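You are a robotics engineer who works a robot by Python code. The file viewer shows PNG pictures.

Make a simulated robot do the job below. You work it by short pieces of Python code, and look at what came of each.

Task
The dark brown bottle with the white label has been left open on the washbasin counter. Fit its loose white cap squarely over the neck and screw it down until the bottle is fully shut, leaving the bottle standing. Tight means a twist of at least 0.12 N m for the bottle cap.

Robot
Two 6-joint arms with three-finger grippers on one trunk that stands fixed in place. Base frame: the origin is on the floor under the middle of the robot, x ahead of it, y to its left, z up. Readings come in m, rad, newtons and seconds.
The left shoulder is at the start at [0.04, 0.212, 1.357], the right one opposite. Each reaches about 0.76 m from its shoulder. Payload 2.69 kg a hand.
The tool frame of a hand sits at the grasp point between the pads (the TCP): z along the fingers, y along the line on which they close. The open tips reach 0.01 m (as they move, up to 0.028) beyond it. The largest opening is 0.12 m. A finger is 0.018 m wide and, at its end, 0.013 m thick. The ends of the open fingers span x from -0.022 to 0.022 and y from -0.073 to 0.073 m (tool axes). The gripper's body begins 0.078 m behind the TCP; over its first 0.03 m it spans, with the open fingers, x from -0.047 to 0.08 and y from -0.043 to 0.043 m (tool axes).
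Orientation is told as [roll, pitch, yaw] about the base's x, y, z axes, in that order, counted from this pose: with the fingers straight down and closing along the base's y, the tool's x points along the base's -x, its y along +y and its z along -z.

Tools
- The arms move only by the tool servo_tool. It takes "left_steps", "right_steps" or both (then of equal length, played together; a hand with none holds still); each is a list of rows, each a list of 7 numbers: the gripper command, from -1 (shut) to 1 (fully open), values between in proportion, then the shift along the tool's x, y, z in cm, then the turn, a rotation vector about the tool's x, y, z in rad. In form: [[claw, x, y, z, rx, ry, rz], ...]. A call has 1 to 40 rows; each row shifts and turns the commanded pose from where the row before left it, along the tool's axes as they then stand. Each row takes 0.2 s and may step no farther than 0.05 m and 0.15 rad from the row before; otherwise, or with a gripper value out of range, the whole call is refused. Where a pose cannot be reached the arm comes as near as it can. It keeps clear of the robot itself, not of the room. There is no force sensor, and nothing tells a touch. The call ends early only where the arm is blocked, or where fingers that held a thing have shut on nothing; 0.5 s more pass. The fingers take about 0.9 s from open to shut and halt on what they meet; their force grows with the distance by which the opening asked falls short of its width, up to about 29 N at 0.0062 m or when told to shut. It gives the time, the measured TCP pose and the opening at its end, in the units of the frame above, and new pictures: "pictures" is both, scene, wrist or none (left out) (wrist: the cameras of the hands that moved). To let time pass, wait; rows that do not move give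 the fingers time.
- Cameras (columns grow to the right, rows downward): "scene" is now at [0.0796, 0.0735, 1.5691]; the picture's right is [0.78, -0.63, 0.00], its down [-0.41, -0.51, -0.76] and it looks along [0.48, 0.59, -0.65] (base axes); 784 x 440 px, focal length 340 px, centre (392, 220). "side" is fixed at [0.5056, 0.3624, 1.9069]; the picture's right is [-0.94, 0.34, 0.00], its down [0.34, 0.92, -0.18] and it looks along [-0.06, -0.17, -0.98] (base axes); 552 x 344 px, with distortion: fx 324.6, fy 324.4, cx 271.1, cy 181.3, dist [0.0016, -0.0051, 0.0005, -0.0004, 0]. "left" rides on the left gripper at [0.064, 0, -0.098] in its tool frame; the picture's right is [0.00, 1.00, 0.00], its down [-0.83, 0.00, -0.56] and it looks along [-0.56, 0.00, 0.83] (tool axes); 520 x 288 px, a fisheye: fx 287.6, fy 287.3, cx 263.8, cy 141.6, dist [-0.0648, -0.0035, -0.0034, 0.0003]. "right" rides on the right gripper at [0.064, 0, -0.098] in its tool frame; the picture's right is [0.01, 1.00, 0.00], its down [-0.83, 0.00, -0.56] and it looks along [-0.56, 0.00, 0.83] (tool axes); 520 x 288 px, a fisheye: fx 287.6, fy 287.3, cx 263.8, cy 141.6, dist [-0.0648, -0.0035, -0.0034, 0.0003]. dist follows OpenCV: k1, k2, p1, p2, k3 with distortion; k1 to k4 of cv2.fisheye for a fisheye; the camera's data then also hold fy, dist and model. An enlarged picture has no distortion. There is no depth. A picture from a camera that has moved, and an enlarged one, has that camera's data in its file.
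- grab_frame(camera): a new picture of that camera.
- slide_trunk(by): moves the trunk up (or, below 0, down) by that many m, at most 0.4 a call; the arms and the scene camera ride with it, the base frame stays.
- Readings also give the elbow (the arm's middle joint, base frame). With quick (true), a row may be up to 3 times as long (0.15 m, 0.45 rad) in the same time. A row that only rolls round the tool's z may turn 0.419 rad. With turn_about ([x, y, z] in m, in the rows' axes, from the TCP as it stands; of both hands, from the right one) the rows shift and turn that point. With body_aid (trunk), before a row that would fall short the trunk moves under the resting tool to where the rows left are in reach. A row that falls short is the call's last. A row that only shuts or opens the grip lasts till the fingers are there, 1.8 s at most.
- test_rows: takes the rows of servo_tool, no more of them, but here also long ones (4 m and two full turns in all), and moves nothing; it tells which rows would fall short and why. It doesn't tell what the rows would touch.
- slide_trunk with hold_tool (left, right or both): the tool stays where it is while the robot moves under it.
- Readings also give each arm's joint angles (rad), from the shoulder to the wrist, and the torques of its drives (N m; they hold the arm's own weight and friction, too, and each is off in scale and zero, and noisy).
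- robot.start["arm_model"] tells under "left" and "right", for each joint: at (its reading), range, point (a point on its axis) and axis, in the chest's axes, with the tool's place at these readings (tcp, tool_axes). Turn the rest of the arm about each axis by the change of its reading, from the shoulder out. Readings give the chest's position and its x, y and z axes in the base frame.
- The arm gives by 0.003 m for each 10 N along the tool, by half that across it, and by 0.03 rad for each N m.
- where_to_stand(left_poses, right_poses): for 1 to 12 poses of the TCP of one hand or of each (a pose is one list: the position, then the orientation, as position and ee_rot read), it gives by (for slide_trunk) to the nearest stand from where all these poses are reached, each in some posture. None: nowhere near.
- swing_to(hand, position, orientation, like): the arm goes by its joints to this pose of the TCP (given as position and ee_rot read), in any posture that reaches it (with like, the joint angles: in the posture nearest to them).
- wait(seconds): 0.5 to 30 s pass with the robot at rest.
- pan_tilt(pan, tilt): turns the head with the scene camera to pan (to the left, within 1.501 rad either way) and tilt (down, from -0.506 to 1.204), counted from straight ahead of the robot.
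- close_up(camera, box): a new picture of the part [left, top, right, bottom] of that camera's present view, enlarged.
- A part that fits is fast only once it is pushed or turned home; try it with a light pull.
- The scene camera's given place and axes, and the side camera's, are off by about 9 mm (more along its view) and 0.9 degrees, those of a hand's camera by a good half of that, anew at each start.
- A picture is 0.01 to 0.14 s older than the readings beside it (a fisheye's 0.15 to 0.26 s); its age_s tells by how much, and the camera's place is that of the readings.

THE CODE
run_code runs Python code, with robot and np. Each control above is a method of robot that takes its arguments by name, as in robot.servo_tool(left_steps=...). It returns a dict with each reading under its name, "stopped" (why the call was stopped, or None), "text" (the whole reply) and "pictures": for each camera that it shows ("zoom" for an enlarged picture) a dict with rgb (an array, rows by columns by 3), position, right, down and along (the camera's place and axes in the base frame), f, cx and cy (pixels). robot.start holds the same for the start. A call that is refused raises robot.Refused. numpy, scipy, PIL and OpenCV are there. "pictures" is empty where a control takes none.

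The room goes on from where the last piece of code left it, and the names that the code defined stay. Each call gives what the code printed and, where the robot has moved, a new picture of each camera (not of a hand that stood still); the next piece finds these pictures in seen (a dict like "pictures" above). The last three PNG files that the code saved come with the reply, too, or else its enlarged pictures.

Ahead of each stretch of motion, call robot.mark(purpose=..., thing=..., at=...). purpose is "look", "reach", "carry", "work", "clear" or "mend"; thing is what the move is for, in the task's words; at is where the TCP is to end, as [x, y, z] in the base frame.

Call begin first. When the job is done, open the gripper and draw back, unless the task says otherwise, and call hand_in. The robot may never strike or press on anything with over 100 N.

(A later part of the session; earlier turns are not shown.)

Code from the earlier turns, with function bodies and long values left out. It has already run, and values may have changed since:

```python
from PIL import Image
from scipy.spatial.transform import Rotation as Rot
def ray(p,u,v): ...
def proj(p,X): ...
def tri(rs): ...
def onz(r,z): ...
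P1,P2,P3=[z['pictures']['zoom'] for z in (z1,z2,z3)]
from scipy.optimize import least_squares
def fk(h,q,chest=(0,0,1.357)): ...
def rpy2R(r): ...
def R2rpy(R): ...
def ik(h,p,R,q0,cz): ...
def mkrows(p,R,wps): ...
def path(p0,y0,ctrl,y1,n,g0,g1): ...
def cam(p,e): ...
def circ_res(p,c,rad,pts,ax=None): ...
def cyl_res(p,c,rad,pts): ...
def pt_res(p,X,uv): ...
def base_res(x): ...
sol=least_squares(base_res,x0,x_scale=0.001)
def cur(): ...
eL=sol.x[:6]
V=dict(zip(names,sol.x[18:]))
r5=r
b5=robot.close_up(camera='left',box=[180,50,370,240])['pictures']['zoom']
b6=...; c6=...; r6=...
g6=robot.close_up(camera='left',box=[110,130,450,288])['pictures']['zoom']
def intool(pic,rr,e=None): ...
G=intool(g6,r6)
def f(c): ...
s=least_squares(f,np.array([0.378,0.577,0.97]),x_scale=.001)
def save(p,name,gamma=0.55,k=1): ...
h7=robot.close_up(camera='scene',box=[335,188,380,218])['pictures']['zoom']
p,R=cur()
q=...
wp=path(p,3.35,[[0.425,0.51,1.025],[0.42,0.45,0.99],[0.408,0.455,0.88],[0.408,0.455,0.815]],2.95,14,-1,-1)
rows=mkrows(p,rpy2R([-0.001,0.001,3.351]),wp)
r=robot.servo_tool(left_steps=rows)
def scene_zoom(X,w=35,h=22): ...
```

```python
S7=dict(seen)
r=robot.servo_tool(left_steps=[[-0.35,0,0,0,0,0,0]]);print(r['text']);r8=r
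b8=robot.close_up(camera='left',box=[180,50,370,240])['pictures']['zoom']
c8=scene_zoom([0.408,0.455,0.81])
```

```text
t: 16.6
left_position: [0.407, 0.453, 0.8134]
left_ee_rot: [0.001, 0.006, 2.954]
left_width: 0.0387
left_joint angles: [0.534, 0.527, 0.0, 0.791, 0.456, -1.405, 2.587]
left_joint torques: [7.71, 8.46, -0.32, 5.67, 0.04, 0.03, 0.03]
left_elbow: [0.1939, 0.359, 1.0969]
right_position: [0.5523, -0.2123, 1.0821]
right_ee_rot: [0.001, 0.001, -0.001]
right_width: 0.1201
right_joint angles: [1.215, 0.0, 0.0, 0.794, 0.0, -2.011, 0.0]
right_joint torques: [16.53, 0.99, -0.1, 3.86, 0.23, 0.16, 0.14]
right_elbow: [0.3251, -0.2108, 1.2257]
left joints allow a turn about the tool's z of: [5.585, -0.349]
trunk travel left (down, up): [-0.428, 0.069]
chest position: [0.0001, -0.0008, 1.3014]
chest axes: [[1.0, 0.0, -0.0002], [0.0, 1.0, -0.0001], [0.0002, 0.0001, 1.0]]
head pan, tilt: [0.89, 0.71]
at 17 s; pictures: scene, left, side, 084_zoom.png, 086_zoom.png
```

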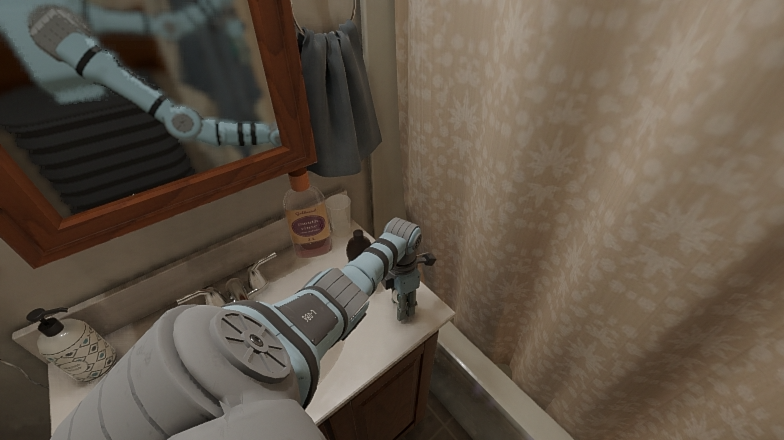

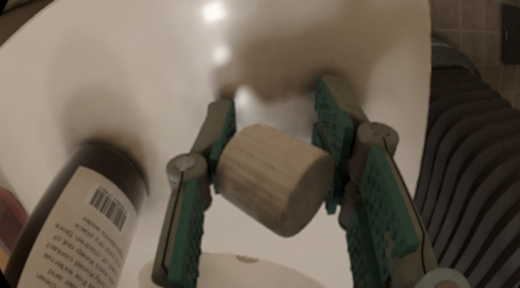

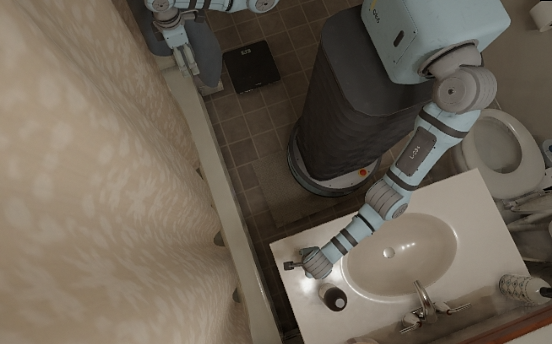

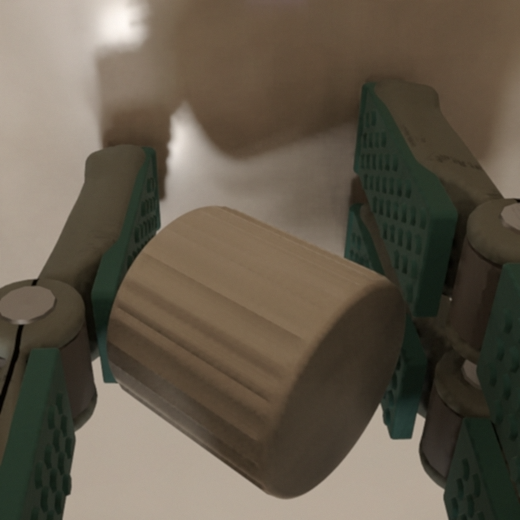

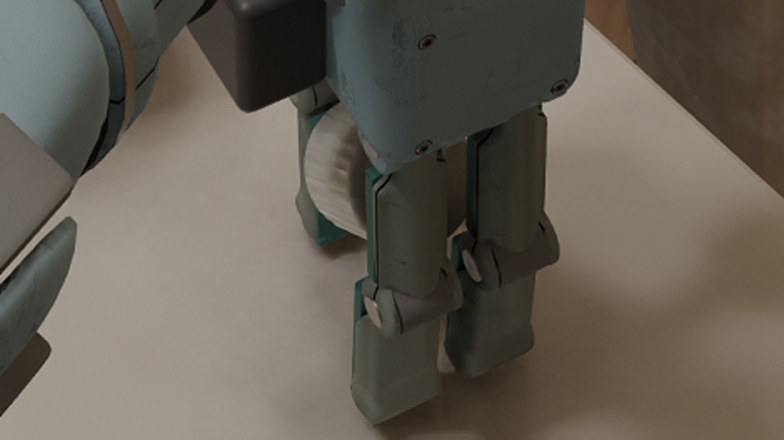

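```python
b8=robot.close_up(camera='left',box=[180,70,370,260])['pictures']['zoom']
c8=scene_zoom([0.405,0.455,0.82],24,15)
d8=robot.close_up(camera='side',box=[285,235,345,285])['pictures']['zoom']
save(b8,'a.png',0.7,2);save(c8,'b.png',0.7);save(d8,'c.png',0.7)
```

```text
at 17 s; pictures: a.png, b.png, c.png
```

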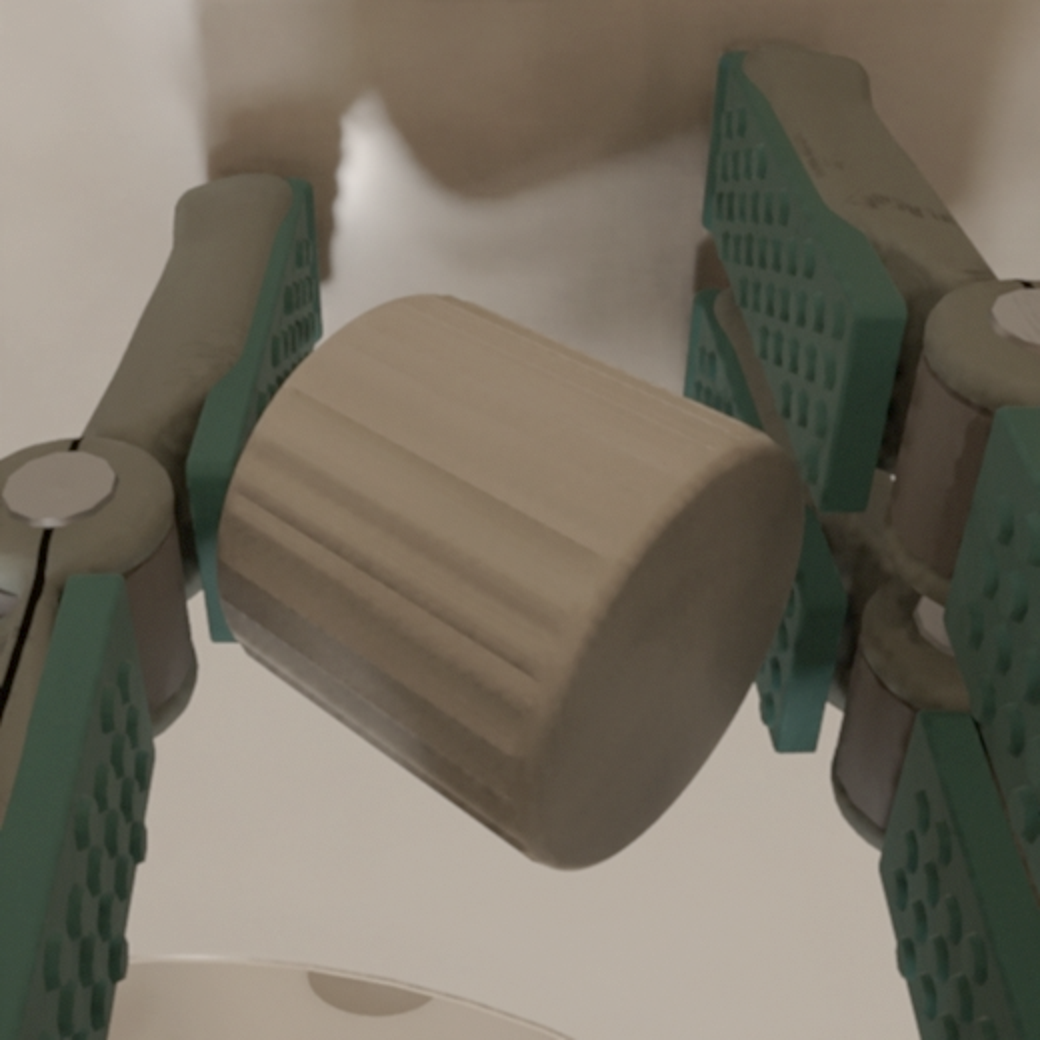

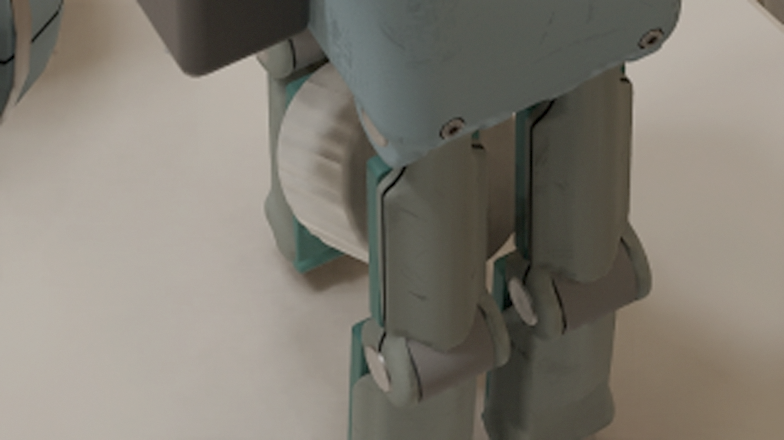

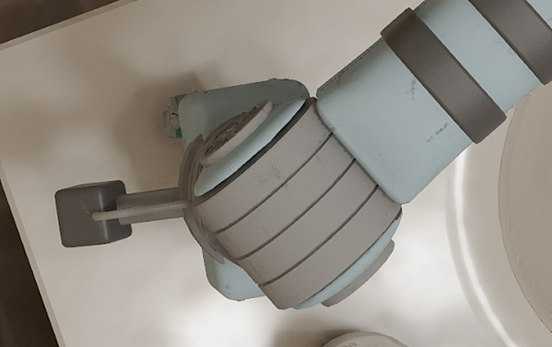

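```python
G=intool(b8,r8)
top=np.array([(805,510),(790,455),(760,437),(690,480),(620,570),(560,680),(530,780),(540,852),(570,870),(640,835),(720,740),(780,630)])/2
bot=np.array([(430,294),(380,304),(320,345),(260,420),(222,520),(222,600),(240,645)])/2
def f(x):
    A=Rot.from_rotvec([x[3],x[4],0]).as_matrix();c=x[:3]
    return np.r_[circ_res(G,c-A[:,2]*x[5]/2,.0163,top,A),circ_res(G,c+A[:,2]*x[5]/2,.0163,bot,A)]/.003
s=least_squares(f,[0.0,0,-0.02,1.0,0,.0295],x_scale=.001);print(s.x,s.fun.round(1),Rot.from_rotvec([s.x[3],s.x[4],0]).as_matrix()[:,2])
for nm,xx,uv in [('L tip',.009,(312,183)),('L tip far',-.009,(322,338)),('L top',.009,(232,462)),('R tip',.022,(724,55)),('R top',.022,(855,315)),('R tip in',.004,(702,226)),('R top in',.004,(820,512)),('R top far',-.022,(778,751))]:
    o,d=ray(G,uv[0]/2,uv[1]/2);print(nm,o+d*(xx-o[0])/d[0])
```

```text
[-0.0016  0.0003 -0.0213  0.8486 -0.0065  0.0295] [ 0.  -0.6  0.7 -0.1 -0.7 -0.   0.6 -0.1 -0.4 -0.4 -0.   0.9 -0.   0.
 -0.1  0.1 -0.  -0.2  0.6] [-0.0057 -0.7503  0.661 ]
L tip [ 0.009  -0.0182  0.0219]
L tip far [-0.009  -0.0184  0.0224]
L top [ 0.009  -0.0197 -0.0224]
R tip [0.022  0.02   0.0209]
R top [ 0.022   0.0213 -0.0243]
R tip in [0.004  0.0199 0.0222]
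R top in [ 0.004   0.0221 -0.0219]
R top far [-0.022   0.0224 -0.0213]
at 17 s; pictures: none, as the robot has not moved
```

```python
p8,R8=cur()
piv=np.array([0,0.0325,0.027]);W=p8+R8@piv
def lean(al,up=0.003):
    Q=R8@Rot.from_rotvec([al,0,0]).as_matrix()
    return W+[0,0,up*min(1,al/0.9)]-Q@piv,Q
als=[0.06,0.17,0.30,0.44,0.58,0.71,0.82,0.91,0.96]
wp=[(-0.35,*lean(al)) for al in als]
q=r['left_joint angles']
for g,P,Q in wp:
    q,e=ik('left',P,Q,q,1.3014);print(P,q,round(e,4),'g in tool',Q.T@[0,0,-1],fk('left',q,(0,0,1.3014))[2][5])
rows=mkrows(p8,R8,wp)
print(robot.test_rows(left_steps=rows)['text'])
```

```text
[0.4067 0.4514 0.8155] [ 0.4861  0.5107  0.      0.8952  0.401  -1.4193  2.648 ] 0.0 g in tool [-0.006   0.059   0.9982] [0.4029 0.4388 1.0355]
[0.406  0.4481 0.8191] [ 0.4122  0.4774  0.      1.0546  0.2822 -1.4446  2.7392] 0.0 g in tool [-0.006   0.1682  0.9857] [0.3978 0.4119 1.0363]
[0.4052 0.4438 0.8228] [ 0.351   0.4239  0.      1.1832  0.116  -1.4609  2.8152] 0.0 g in tool [-0.006   0.2946  0.9556] [0.3918 0.3802 1.0334]
[0.4042 0.4387 0.8262] [ 0.3035  0.3526  0.      1.2684 -0.0843 -1.4604  2.872 ] 0.0 g in tool [-0.006   0.425   0.9052] [0.3856 0.3469 1.0256]
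[0.4032 0.4333 0.8287] [ 0.2689  0.2728  0.      1.3058 -0.2985 -1.4368  2.9201] 0.0 g in tool [-0.006   0.5472  0.837 ] [0.3796 0.315  1.0132]
[0.4022 0.428  0.8305] [ 0.2462  0.1975  0.      1.3    -0.5042 -1.3958  2.9744] 0.0 g in tool [-0.006   0.6511  0.759 ] [0.3744 0.2872 0.9977]
[0.4013 0.4235 0.8313] [ 0.227   0.1451  0.      1.2989 -0.6581 -1.3715  3.002 ] 0.0074 g in tool [-0.006   0.7305  0.6829] [0.3692 0.2674 0.9877]
[0.4006 0.4198 0.8317] [ 0.2061  0.1109  0.      1.3176 -0.7638 -1.3645  3.002 ] 0.0194 g in tool [-0.006   0.7889  0.6145] [0.3637 0.254  0.9837]
[0.4002 0.4177 0.8315] [ 0.1945  0.0932  0.      1.3271 -0.8201 -1.3602  3.002 ] 0.0265 g in tool [-0.006   0.8186  0.5743] [0.3605 0.247  0.9815]
left hand would fall short: row 8 (row 8: joint 6 at its end (1 is at the shoulder); short by 0.004 m and 0.087 rad; another posture of the arm reaches the last pose; with body_aid the robot looks for a place from which the rows are in reach)
at 17 s; pictures: scene, side
```

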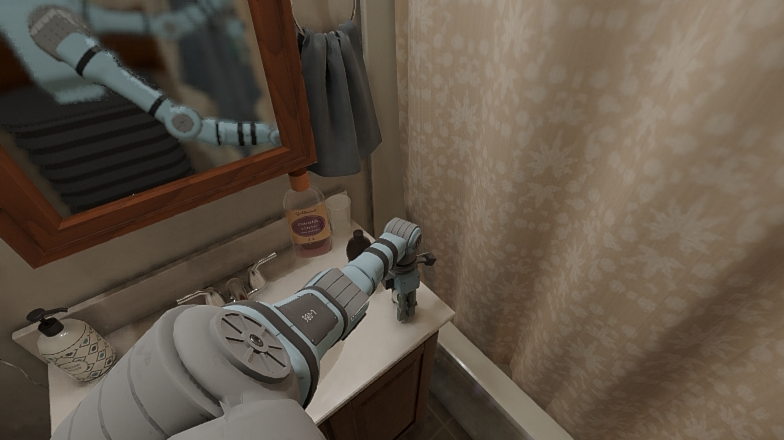

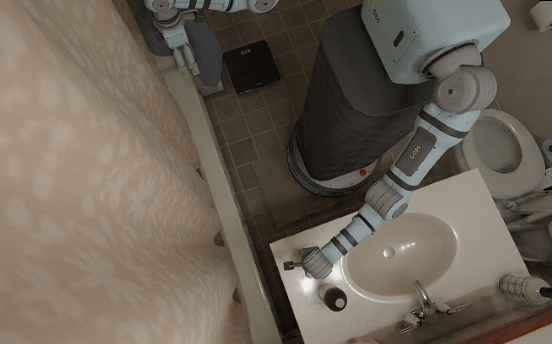

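```python
def lean(al,up=0.003):
    Q=rpy2R([0,0.003,2.954-0.3*al/0.96])@Rot.from_rotvec([al,0,0]).as_matrix()
    return W+[0,0,up*min(1,al/0.9)]-Q@piv,Q
als=[0.04,0.12,0.23,0.35,0.48,0.61,0.73,0.84,0.92,0.96]
wp=[(-0.35,*lean(al)) for al in als]
q=r['left_joint angles']
for g,P,Q in wp:
    q,e=ik('left',P,Q,q,1.3014);print(P,q,round(e,4),fk('left',q,(0,0,1.3014))[2][5])
rows=mkrows(p8,R8,wp)
t=robot.test_rows(left_steps=rows)['text'];print(t)
if 'every row' in t:
    robot.mark(purpose='mend',thing='white bottle cap',at=list(map(float,wp[-1][1])))
    r=robot.servo_tool(left_steps=rows);print(r['text']);r9=r
    b9=robot.close_up(camera='left',box=[180,70,370,260])['pictures']['zoom']
    c9=scene_zoom([0.40,0.42,0.82],35,22)
```

```text
[0.4072 0.4518 0.8148] [ 0.5076  0.5133  0.      0.8533  0.4148 -1.4133  2.6146] 0.0 [0.4048 0.4433 1.0351]
[0.4075 0.4493 0.8175] [ 0.4459  0.4921  0.      0.9852  0.3367 -1.432   2.6632] 0.0 [0.4009 0.4237 1.0363]
[0.4075 0.4457 0.8209] [ 0.3766  0.4561  0.      1.1269  0.2152 -1.443   2.7082] 0.0 [0.394  0.3973 1.0355]
[0.4072 0.4414 0.8241] [ 0.3116  0.4089  0.      1.2454  0.0689 -1.4373  2.7375] 0.0 [0.3845 0.3693 1.0311]
[0.4064 0.4365 0.827 ] [ 0.2473  0.3505  0.      1.3398 -0.1013 -1.4074  2.7561] 0.0 [0.3721 0.3406 1.0225]
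[0.4051 0.4314 0.8292] [ 0.1866  0.2879  0.      1.4021 -0.2798 -1.3504  2.7736] 0.0 [0.358  0.3143 1.0099]
[0.4035 0.4267 0.8307] [ 0.1333  0.2298  0.      1.4318 -0.4506 -1.2744  2.8016] 0.0 [0.3437 0.2925 0.9949]
[0.4017 0.4225 0.8315] [ 0.0878  0.1794  0.      1.4351 -0.6142 -1.1895  2.8483] 0.0 [0.3299 0.2749 0.9785]
[0.4002 0.4195 0.8316] [ 0.0579  0.1461  0.      1.4223 -0.7401 -1.1229  2.9011] 0.0 [0.3196 0.2637 0.9652]
[0.3994 0.418  0.8315] [ 0.0444  0.1307  0.      1.4106 -0.8064 -1.0891  2.9352] 0.0 [0.3144 0.2587 0.9579]
every row is in reach
t: 19.0
left_position: [0.3994, 0.4201, 0.833]
left_ee_rot: [-0.96, -0.002, 2.649]
left_width: 0.0384
left_joint angles: [0.044, 0.136, 0.0, 1.421, -0.796, -1.094, 2.92]
left_joint torques: [4.65, 3.07, -0.21, 7.27, -1.35, 0.38, 0.09]
left_elbow: [0.0791, 0.2549, 1.0126]
right_position: [0.5522, -0.2125, 1.0821]
right_ee_rot: [0.001, 0.001, -0.001]
right_width: 0.1201
right_joint angles: [1.215, 0.0, 0.0, 0.794, 0.0, -2.011, 0.0]
right_joint torques: [16.22, 1.21, -0.13, 3.89, 0.36, 0.19, 0.21]
right_elbow: [0.3251, -0.2108, 1.2257]
left joints allow a turn about the tool's z of: [5.934, 0.0]
trunk travel left (down, up): [-0.428, 0.069]
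chest position: [0.0008, -0.0002, 1.3024]
chest axes: [[1.0, 0.0, -0.0001], [0.0, 1.0, 0.0], [0.0001, 0.0, 1.0]]
head pan, tilt: [0.89, 0.71]
at 19 s; pictures: scene, left, side, 096_zoom.png, 098_zoom.png
```

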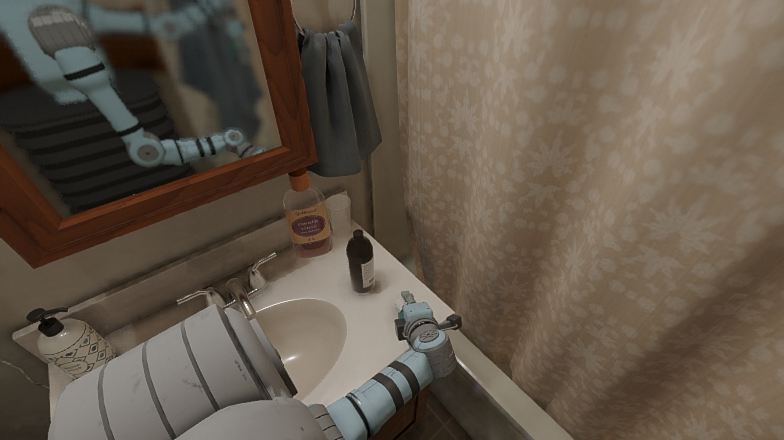

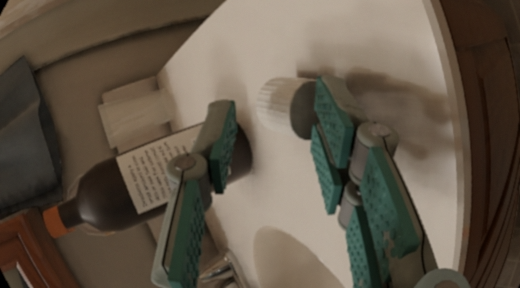

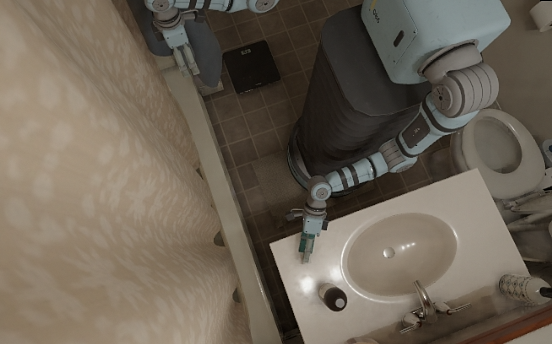

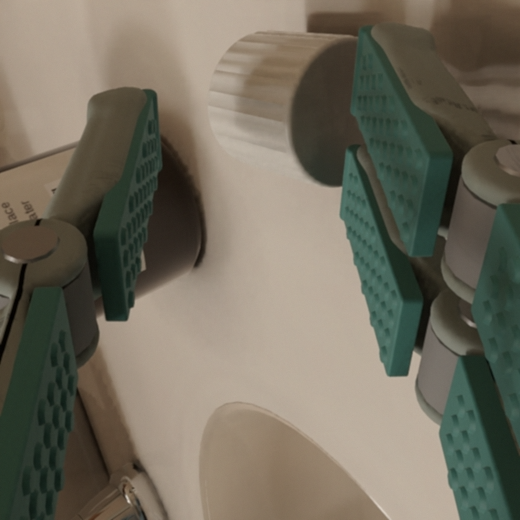

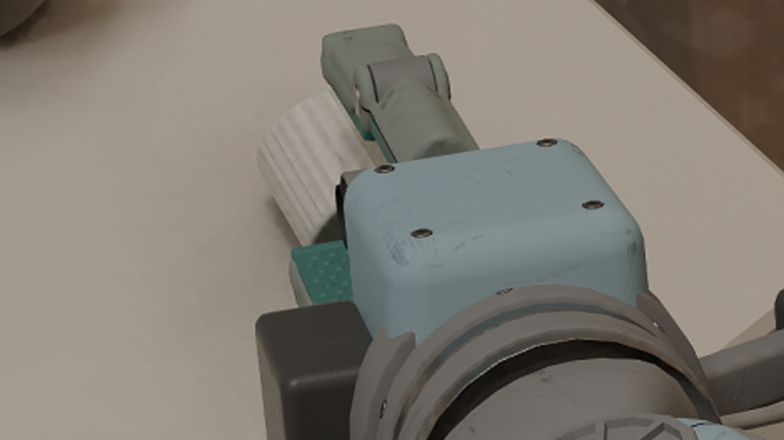

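```python
S9=dict(seen)
b10=robot.close_up(camera='left',box=[245,60,345,160])['pictures']['zoom']
d10=robot.close_up(camera='side',box=[280,235,335,275])['pictures']['zoom']
save(b10,'a.png',0.7,2);save(d10,'c.png',0.7,2)
print(r['left_joint torques'])
```

```text
[4.65, 3.07, -0.21, 7.27, -1.35, 0.38, 0.09]
at 19 s; pictures: a.png, c.png
```

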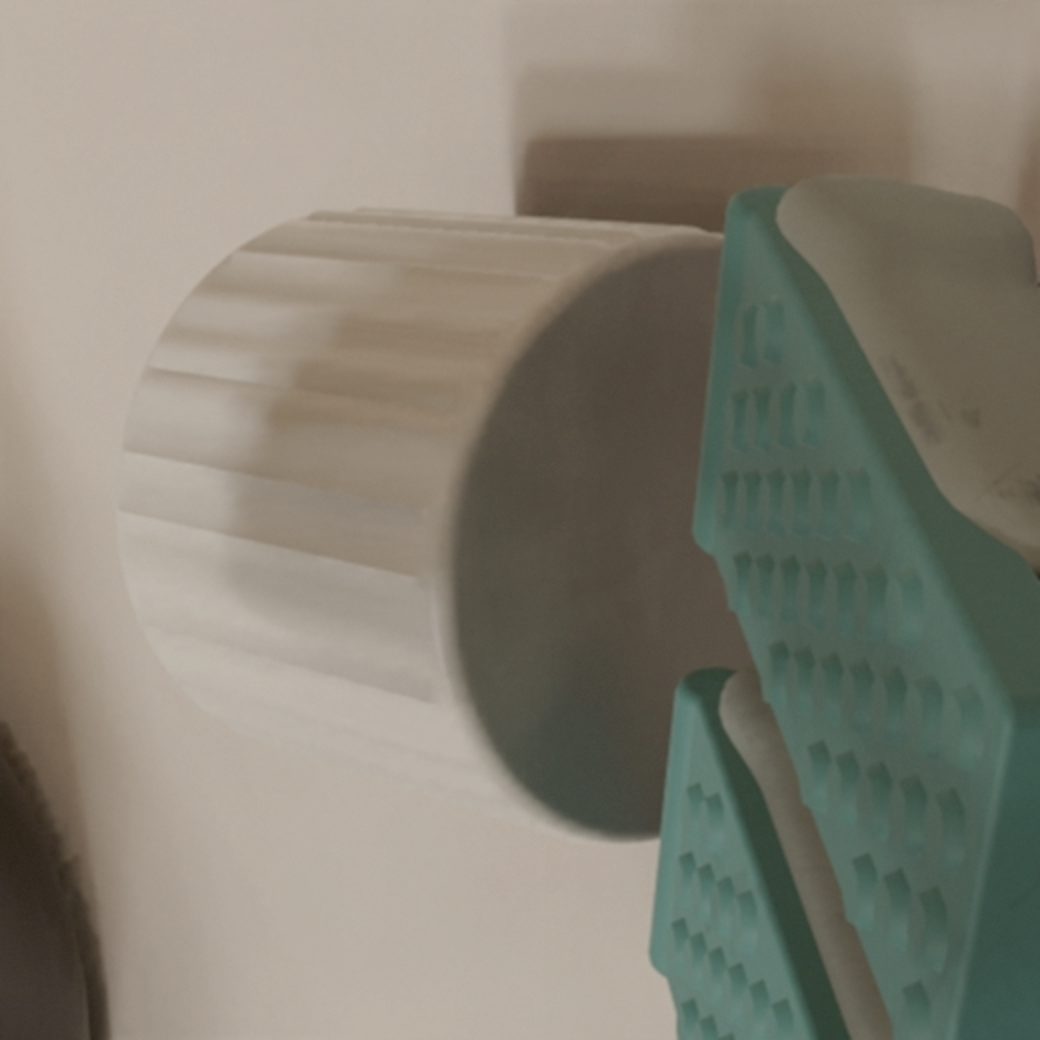

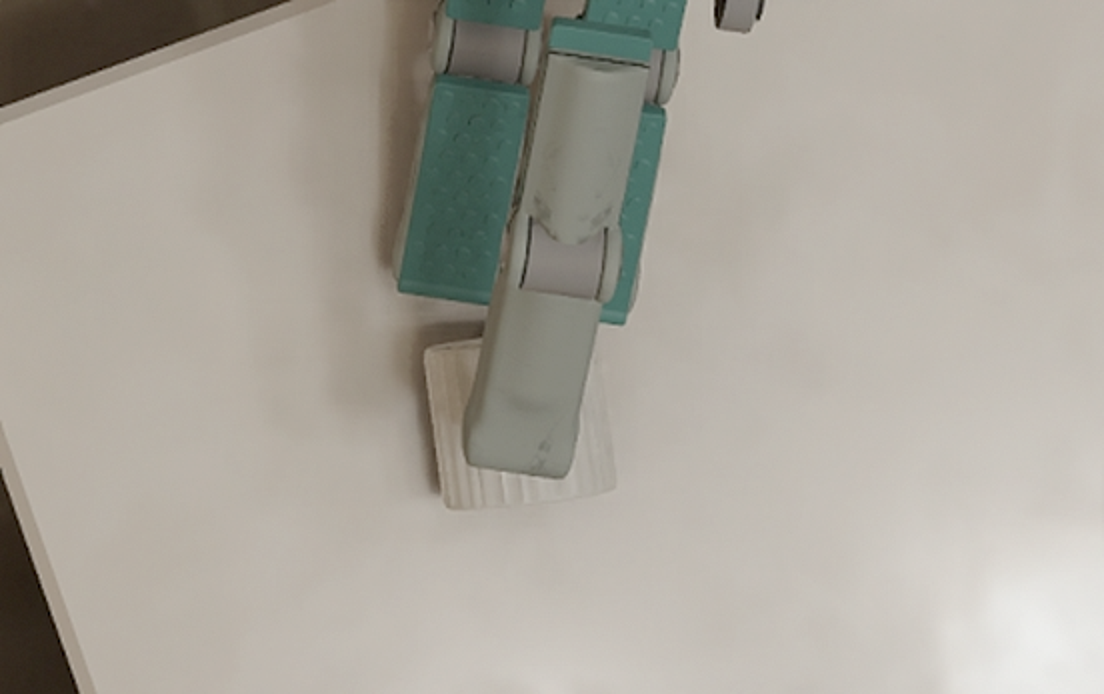

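```python
G=intool(b5,r5)
for nm,xx,uv in [('L tip',.009,(349,298)),('L top',.009,(283,597)),('L top far',-.009,(300,764)),('R tip',.022,(685,170)),('R top',.022,(808,437)),('R top in',.004,(776,632)),('R top far',-.022,(735,877))]:
    o,d=ray(G,uv[0]/2,uv[1]/2);print(nm,o+d*(xx-o[0])/d[0])
G=cam(b10,eL);D=cam(d10,sol.x[12:18])
top=np.array([(700,232),(600,255),(520,335),(460,450),(437,570),(450,690),(510,800),(570,835),(630,842)])/2
bot=np.array([(320,212),(235,255),(165,340),(122,460),(120,550),(150,650)])/2
def frame(psi,el=0):
    z=np.array([np.cos(psi)*np.cos(el),np.sin(psi)*np.cos(el),np.sin(el)]);y=np.array([-np.sin(psi),np.cos(psi),0]);return np.stack([np.cross(y,z),y,z],1)
def f(x):
    A=frame(x[3]);c=x[:3];h=x[4]/2;rad=x[5]
    return np.r_[circ_res(G,c-A[:,2]*h,rad,top,A)/.003,circ_res(G,c+A[:,2]*h,rad,bot,A)/.003,
      pt_res(D,c-A[:,2]*h-A[:,1]*rad,(423/2,347/2))/.001,pt_res(D,c+A[:,2]*h-A[:,1]*rad,(445/2,510/2))/.001,pt_res(D,c+A[:,2]*h+A[:,1]*rad,(618/2,488/2))/.001]
s=least_squares(f,[0.42,0.47,0.798,1.4,.0295,.0163],x_scale=.001);print(s.x,s.fun.round(1))
capL=s.x
p,R=cur()
for X,uv in [((.022,.0192),(397,294)),((-.022,.0192),(626,324))]:
    o,d=ray(D,uv[0]/2,uv[1]/2);o=R.T@(o-p);d=R.T@d;print(X,o+d*(X[1]-o[1])/d[1])
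for X,uv in [((.009,-.0322),(467,464)),((-.009,-.0322),(570,478))]:
    o,d=ray(D,uv[0]/2,uv[1]/2);o=R.T@(o-p);d=R.T@d;print(X,o+d*(X[1]-o[1])/d[1])
```

```text
L tip [ 0.009  -0.0161  0.0275]
L top [ 0.009  -0.0175 -0.0201]
L top far [-0.009  -0.0177 -0.0181]
R tip [0.022  0.0155 0.0272]
R top [ 0.022   0.0173 -0.0201]
R top in [ 0.004   0.0178 -0.0178]
R top far [-0.022   0.0176 -0.0179]
[0.4176 0.4474 0.8232 1.1791 0.0331 0.0208] [ 18.9   7.2  -5.6 -15.9 -17.3 -10.6   2.2  10.5  16.9  13.6   2.5  -7.2
 -10.2  -5.9   3.9  -7.3  -2.6 -12.1   0.6  -3.3   6.3]
(0.022, 0.0192) [0.0218 0.0192 0.027 ]
(-0.022, 0.0192) [-0.0224  0.0192  0.026 ]
(0.009, -0.0322) [ 0.0089 -0.0322  0.025 ]
(-0.009, -0.0322) [-0.0101 -0.0322  0.0247]
at 19 s; pictures: none, as the robot has not moved
```

```python
for uv in [(423,347),(445,510),(618,488)]: print(onz(ray(D,uv[0]/2,uv[1]/2),0.798))
c0=onz(ray(D,520/2,417/2),0.798)
best=min((least_squares(f,[*c0,psi,.0295,.0163],x_scale=[.001,.001,.001,.05,.001,.001]) for psi in (1.1,1.3,1.5)),key=lambda s:s.cost)
print(best.x,best.fun.round(1));capL=best.x
```

```text
[0.4224 0.4308 0.798 ]
[0.4292 0.4607 0.798 ]
[0.3966 0.4682 0.798 ]
[0.4095 0.4497 0.7958 1.3518 0.0305 0.0165] [-0.1  0.5 -0.3 -0.3 -0.1  0.1  0.5 -0.1 -0.8  0.4 -0.2 -0.5 -0.2  0.2
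  0.7  0.   0.2  0.2  0.  -0.3 -0.1]
at 19 s; pictures: none, as the robot has not moved
```

```python
from scipy.spatial.transform import Slerp
ZC=0.781
def pathR(p0,Ra,ctrl,Rb,n,g0,g1,rs=lambda s:s,ease=0.5):
    out=[];C=[np.array(p0,float)]+[np.array(c,float) for c in ctrl];sl=Slerp([0,1],Rot.from_matrix([Ra,Rb]))
    for i in range(1,n+1):
        t=i/n;s=(1-ease)*t+ease*(3*t*t-2*t**3);B=C
        while len(B)>1:B=[(1-s)*u+s*v for u,v in zip(B[:-1],B[1:])]
        out.append((g0+(g1-g0)*t,B[0],sl(min(1,rs(s))).as_matrix()))
    return out
def handpts(g):
    w=0.03*(g+1);P=[]
    for z in np.linspace(-.03,.027,8):
        for dy in (0,.013 if z>-.01 else .022):
            for x in (-.022,-.013,-.004,.004,.013,.022):P.append((x,w+dy,z))
            for x in (-.009,0,.009):P.append((x,-w-dy,z))
    for x in(-.047,.09):
        for y in(-.045,.045):
            for z in(-.078,-.11):P.append((x,y,z))
    P+=[(-.08,0,-.11),(-.08,0,-.15),(.11,0,-.11)]
    return np.array(P)
def clear(g,P,Q,c,A):
    X=P+handpts(g)@Q.T;L=(X-c)@A
    d=np.hypot(np.maximum(np.hypot(L[:,0],L[:,1])-.0165,0),np.maximum(abs(L[:,2])-.0153,0))
    return round(X[:,2].min()-ZC,4),round(d.min(),4)
psi=capL[3];cc=np.r_[capL[:2],ZC+0.0165];A=frame(psi)
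be=np.radians(30)
Rg=rpy2R([0,0,psi])@Rot.from_rotvec([0,-be,0]).as_matrix();print(Rg)
Pg=cc-Rg@[-0.00115,0,0.0236];Pp=Pg-Rg[:,2]*0.025;print(Pg,Pp)
p,R=cur()
wp=pathR(p,R,[p+[-.008,-.02,.025],Pg-Rg[:,2]*0.06,Pp],Rg,14,-0.35,0.0)
q=r['left_joint angles']
for g,P,Q in wp+[(0,Pg,Rg)]:
    q,e=ik('left',P,Q,q,1.302);print(P,q,round(e,4),clear(g,P,Q,cc,A))
rows=mkrows(p,R,wp);print(np.linalg.norm(np.array(rows)[:,4:],axis=1).max())
print(robot.test_rows(left_steps=rows)['text'])
```

```text
[[-0.1882 -0.9761  0.1086]
 [-0.8453  0.2173  0.4881]
 [-0.5     0.     -0.866 ]]
[0.4067 0.4372 0.8174] [0.404 0.425 0.839]
[0.3985 0.4177 0.8361] [ 0.034   0.1429  0.      1.4533 -0.7577 -1.1081  2.8337] 0.0 (np.float64(0.0114), np.float64(0.0046))
[0.3975 0.415  0.84  ] [ 0.0258  0.1514  0.      1.4981 -0.7058 -1.1351  2.7181] 0.0 (np.float64(0.0137), np.float64(0.0081))
[0.3967 0.4123 0.8442] [ 0.0213  0.1631  0.      1.543  -0.6458 -1.1704  2.5859] 0.0 (np.float64(0.0163), np.float64(0.0125))
[0.3962 0.4102 0.8484] [ 0.0225  0.1781  0.      1.5827 -0.581  -1.213   2.4441] 0.0 (np.float64(0.0192), np.float64(0.017))
[0.3962 0.4088 0.8521] [ 0.0308  0.1958  0.      1.613  -0.5149 -1.2611  2.2985] 0.0 (np.float64(0.0221), np.float64(0.0206))
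[0.3965 0.4082 0.855 ] [ 0.0462  0.2152  0.      1.6306 -0.4508 -1.3115  2.1537] 0.0 (np.float64(0.0248), np.float64(0.0232))
[0.3973 0.4086 0.8567] [ 0.0683  0.2347  0.      1.6337 -0.3916 -1.3607  2.0127] 0.0 (np.float64(0.027), np.float64(0.0247))
[0.3983 0.4099 0.8572] [ 0.0955  0.2525  0.      1.6217 -0.3398 -1.405   1.8775] 0.0 (np.float64(0.0286), np.float64(0.0251))
[0.3995 0.4119 0.8563] [ 0.1261  0.2674  0.      1.5956 -0.2974 -1.4418  1.7497] 0.0 (np.float64(0.0294), np.float64(0.0246))
[0.4007 0.4145 0.8541] [ 0.1583  0.2784  0.      1.5577 -0.2653 -1.4695  1.631 ] 0.0 (np.float64(0.0294), np.float64(0.0228))
[0.4018 0.4173 0.8508] [ 0.1902  0.2855  0.      1.5114 -0.2434 -1.4877  1.5235] 0.0 (np.float64(0.0286), np.float64(0.0207))
[0.4027 0.4202 0.8468] [ 0.22    0.2894  0.      1.4612 -0.2302 -1.4974  1.4297] 0.0 (np.float64(0.0271), np.float64(0.0189))
[0.4035 0.4228 0.8427] [ 0.2463  0.2908  0.      1.4122 -0.2239 -1.5003  1.3523] 0.0 (np.float64(0.0253), np.float64(0.0177))
[0.404 0.425 0.839] [ 0.2672  0.2909  0.      1.3699 -0.2219 -1.4991  1.2938] 0.0 (np.float64(0.0236), np.float64(0.017))
[0.4067 0.4372 0.8174] [ 0.2909  0.3004  0.      1.236  -0.2165 -1.3885  1.3091] 0.0 (np.float64(0.002), np.float64(0.0135))
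0.12706533101293946
every row is in reach
at 19 s; pictures: scene, side
```

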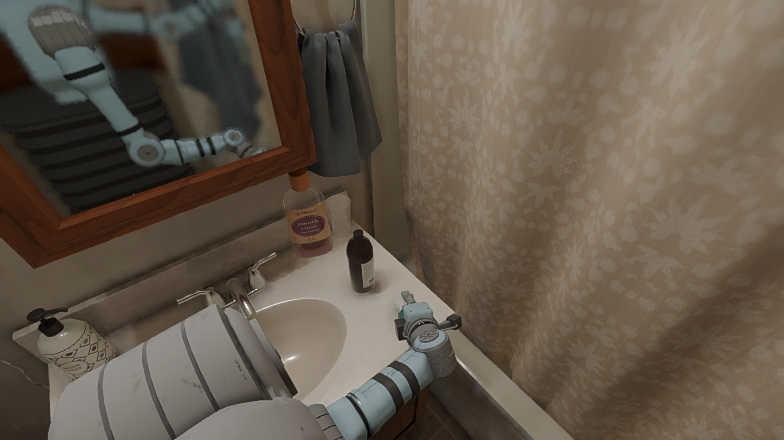

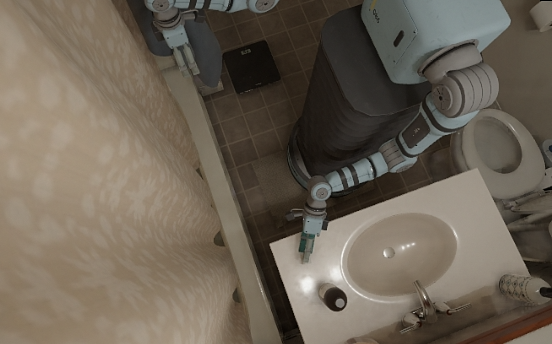

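```python
Pp=Pg-Rg[:,2]*0.012
wp=pathR(p,R,[p+[-.008,-.018,.022],Pg-Rg[:,2]*0.06,Pp],Rg,14,-0.35,-0.1)
print([tuple(map(float,clear(g,P,Q,cc,A))) for g,P,Q in wp])
robot.mark(purpose='mend',thing='white bottle cap',at=list(map(float,Pg)))
r=robot.servo_tool(left_steps=mkrows(p,R,wp));print(r['text']);r11=r
b11=robot.close_up(camera='left',box=[190,20,360,190])['pictures']['zoom']
d11=robot.close_up(camera='side',box=[280,235,335,275])['pictures']['zoom']
c11=scene_zoom([0.405,0.44,0.81],28,17)
save(b11,'a.png',0.7,2);save(c11,'b.png',0.7);save(d11,'c.png',0.7,2)
```

```text
[(0.0113, 0.0042), (0.0133, 0.0074), (0.0157, 0.0114), (0.0184, 0.0155), (0.0211, 0.0187), (0.0235, 0.0208), (0.0253, 0.0218), (0.0262, 0.0214), (0.026, 0.02), (0.0247, 0.0169), (0.0223, 0.0135), (0.0191, 0.0111), (0.0156, 0.0103), (0.0124, 0.0106)]
t: 22.2
left_position: [0.4062, 0.4305, 0.828]
left_ee_rot: [0.002, -0.524, 1.352]
left_width: 0.0533
left_joint angles: [0.279, 0.293, 0.0, 1.307, -0.222, -1.449, 1.302]
left_joint torques: [6.28, 5.13, -0.35, 6.89, -0.84, 0.16, 0.04]
left_elbow: [0.142, 0.2976, 1.0406]
right_position: [0.5524, -0.2123, 1.0819]
right_ee_rot: [0.001, 0.001, -0.001]
right_width: 0.1201
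right_joint angles: [1.215, 0.0, 0.0, 0.794, 0.0, -2.011, 0.0]
right_joint torques: [17.13, 0.74, -0.13, 3.05, 0.34, 0.18, 0.15]
right_elbow: [0.324, -0.2092, 1.2233]
left joints allow a turn about the tool's z of: [4.189, -1.571]
trunk travel left (down, up): [-0.428, 0.069]
chest position: [0.0011, -0.0, 1.3024]
chest axes: [[1.0, 0.0, -0.0004], [0.0, 1.0, -0.0002], [0.0004, 0.0002, 1.0]]
head pan, tilt: [0.89, 0.71]
at 22 s; pictures: scene, left, side, a.png, b.png, c.png
```

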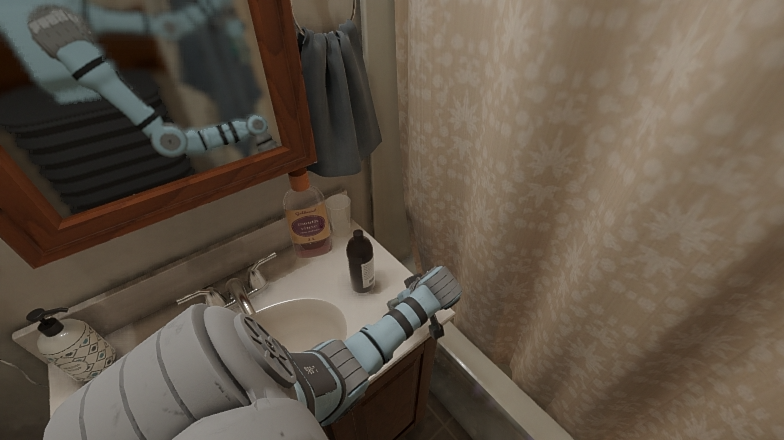

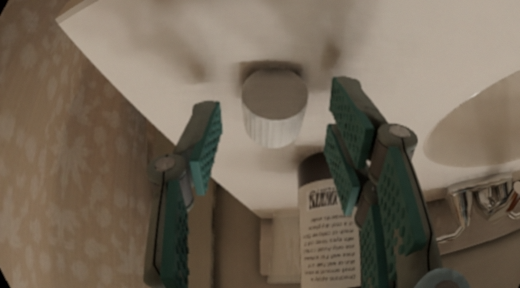

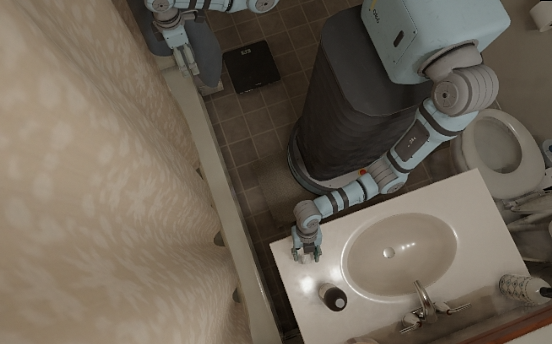

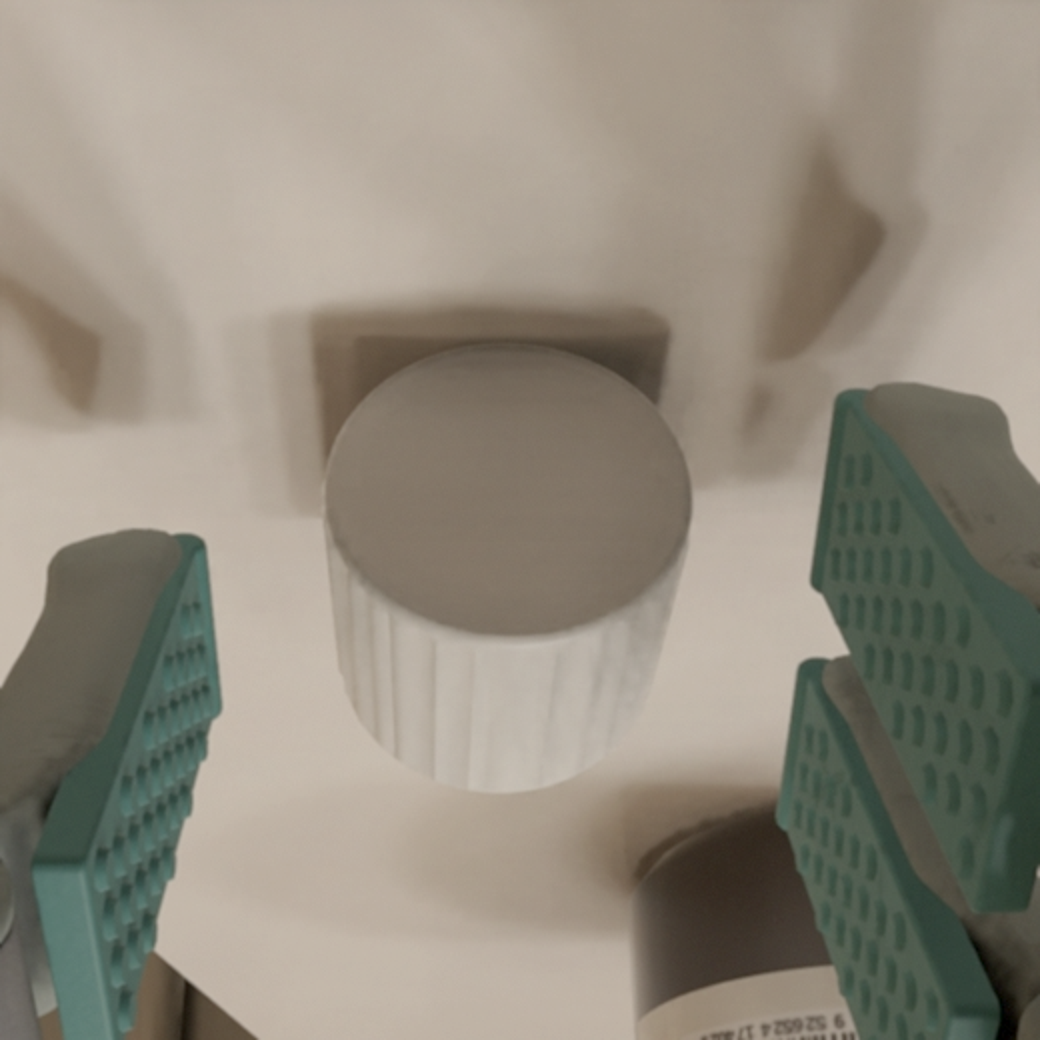

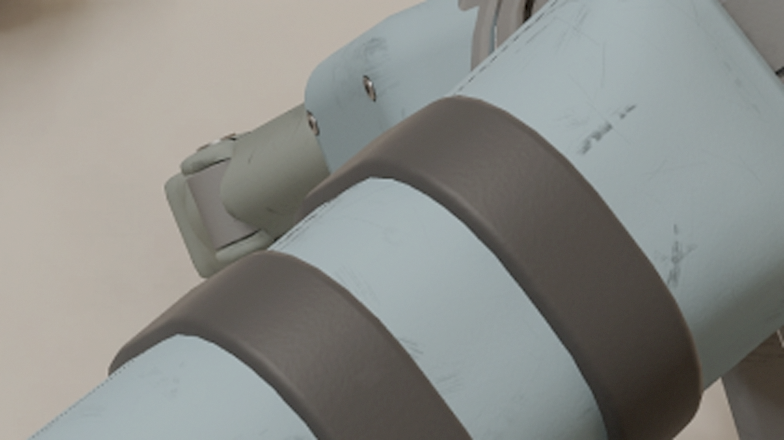

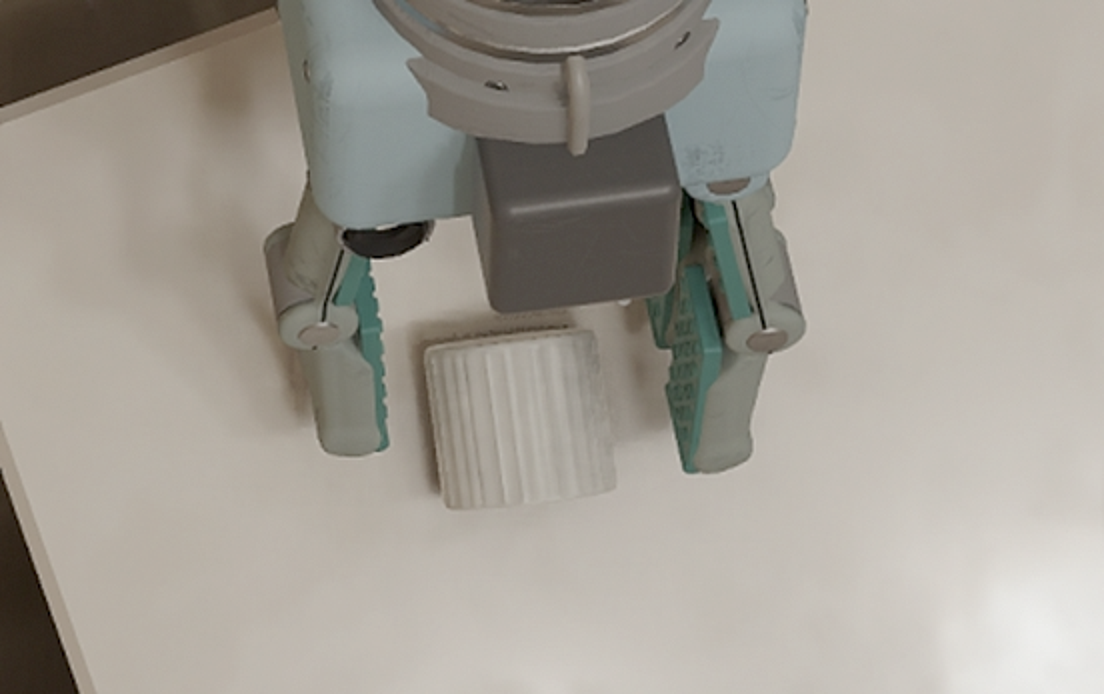

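```python
G=cam(b11,eL);D=cam(d11,sol.x[12:18])
top=np.array([(324,500),(693,500),(508,342),(510,640),(380,388),(640,390)])/2
bot=np.array([(500,794),(400,758),(600,758)])/2
s=least_squares(f,capL,x_scale=[.001,.001,.001,.05,.001,.001]);print(s.x,s.fun.round(1))
p,R=cur();print(R.T@(s.x[:3]-p))
w=r['left_width']/2
for X,uv in [((-.022,w),(683,472)),((-.009,-w),(389,449))]:
    o,d=ray(D,uv[0]/2,uv[1]/2);o=R.T@(o-p);d=R.T@d;print(X,o+d*(X[0]-o[0])/d[0])
Gt=intool(b11,r11)
for xx,uv in [(.009,(206,537)),(-.009,(222,715)),(.022,(836,392)),(.004,(810,588)),(-.004,(799,660)),(-.022,(776,824))]:
    o,d=ray(Gt,uv[0]/2,uv[1]/2);print(o+d*(xx-o[0])/d[0])
```

```text
[0.4101 0.4496 0.7981 1.3521 0.0299 0.0159] [ 0.6  0.4 -0.1 -0.4 -0.6 -0.2  0.2 -0.2 -0.6  0.2  0.6  0.3 -0.1 -1.1
 -0.1]
[-0.0019  0.0003  0.0356]
(-0.022, 0.02665) [-0.022   0.0279  0.026 ]
(-0.009, -0.02665) [-0.009  -0.0259  0.0267]
[ 0.009  -0.0256  0.0219]
[-0.009  -0.0257  0.022 ]
[0.022  0.0261 0.0212]
[0.004  0.0264 0.022 ]
[-0.004   0.0266  0.0234]
[-0.022   0.0265  0.0229]
at 22 s; pictures: none, as the robot has not moved
```

```python
r=robot.servo_tool(left_steps=[[-0.18,-0.03,0,0.7,0,0,0],[-0.28,-0.02,0,0.5,0,0,0],[-0.5,0,0,0,0,0,0]]);print(r['text']);r12=r
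b12=robot.close_up(camera='left',box=[190,20,360,190])['pictures']['zoom']
d12=robot.close_up(camera='side',box=[280,235,335,275])['pictures']['zoom']
save(b12,'a.png',0.7,2);save(d12,'c.png',0.7,2)
```

```text
t: 23.7
left_position: [0.4077, 0.4367, 0.8181]
left_ee_rot: [0.004, -0.524, 1.352]
left_width: 0.0326
left_joint angles: [0.295, 0.3, 0.0, 1.236, -0.218, -1.395, 1.307]
left_joint torques: [6.82, 5.37, -0.26, 6.9, -0.88, 0.16, 0.01]
left_elbow: [0.15, 0.2972, 1.0426]
right_position: [0.5523, -0.2124, 1.0821]
right_ee_rot: [0.001, 0.001, -0.001]
right_width: 0.1201
right_joint angles: [1.215, 0.0, 0.0, 0.794, 0.0, -2.011, 0.0]
right_joint torques: [17.04, 0.5, -0.74, 4.21, 0.37, 0.24, 0.16]
right_elbow: [0.3267, -0.2116, 1.226]
left joints allow a turn about the tool's z of: [4.189, -1.571]
trunk travel left (down, up): [-0.428, 0.069]
chest position: [0.0009, -0.0001, 1.3024]
chest axes: [[1.0, 0.0, -0.0002], [0.0, 1.0, -0.0001], [0.0002, 0.0001, 1.0]]
head pan, tilt: [0.89, 0.71]
at 24 s; pictures: scene, left, side, a.png, c.png
```

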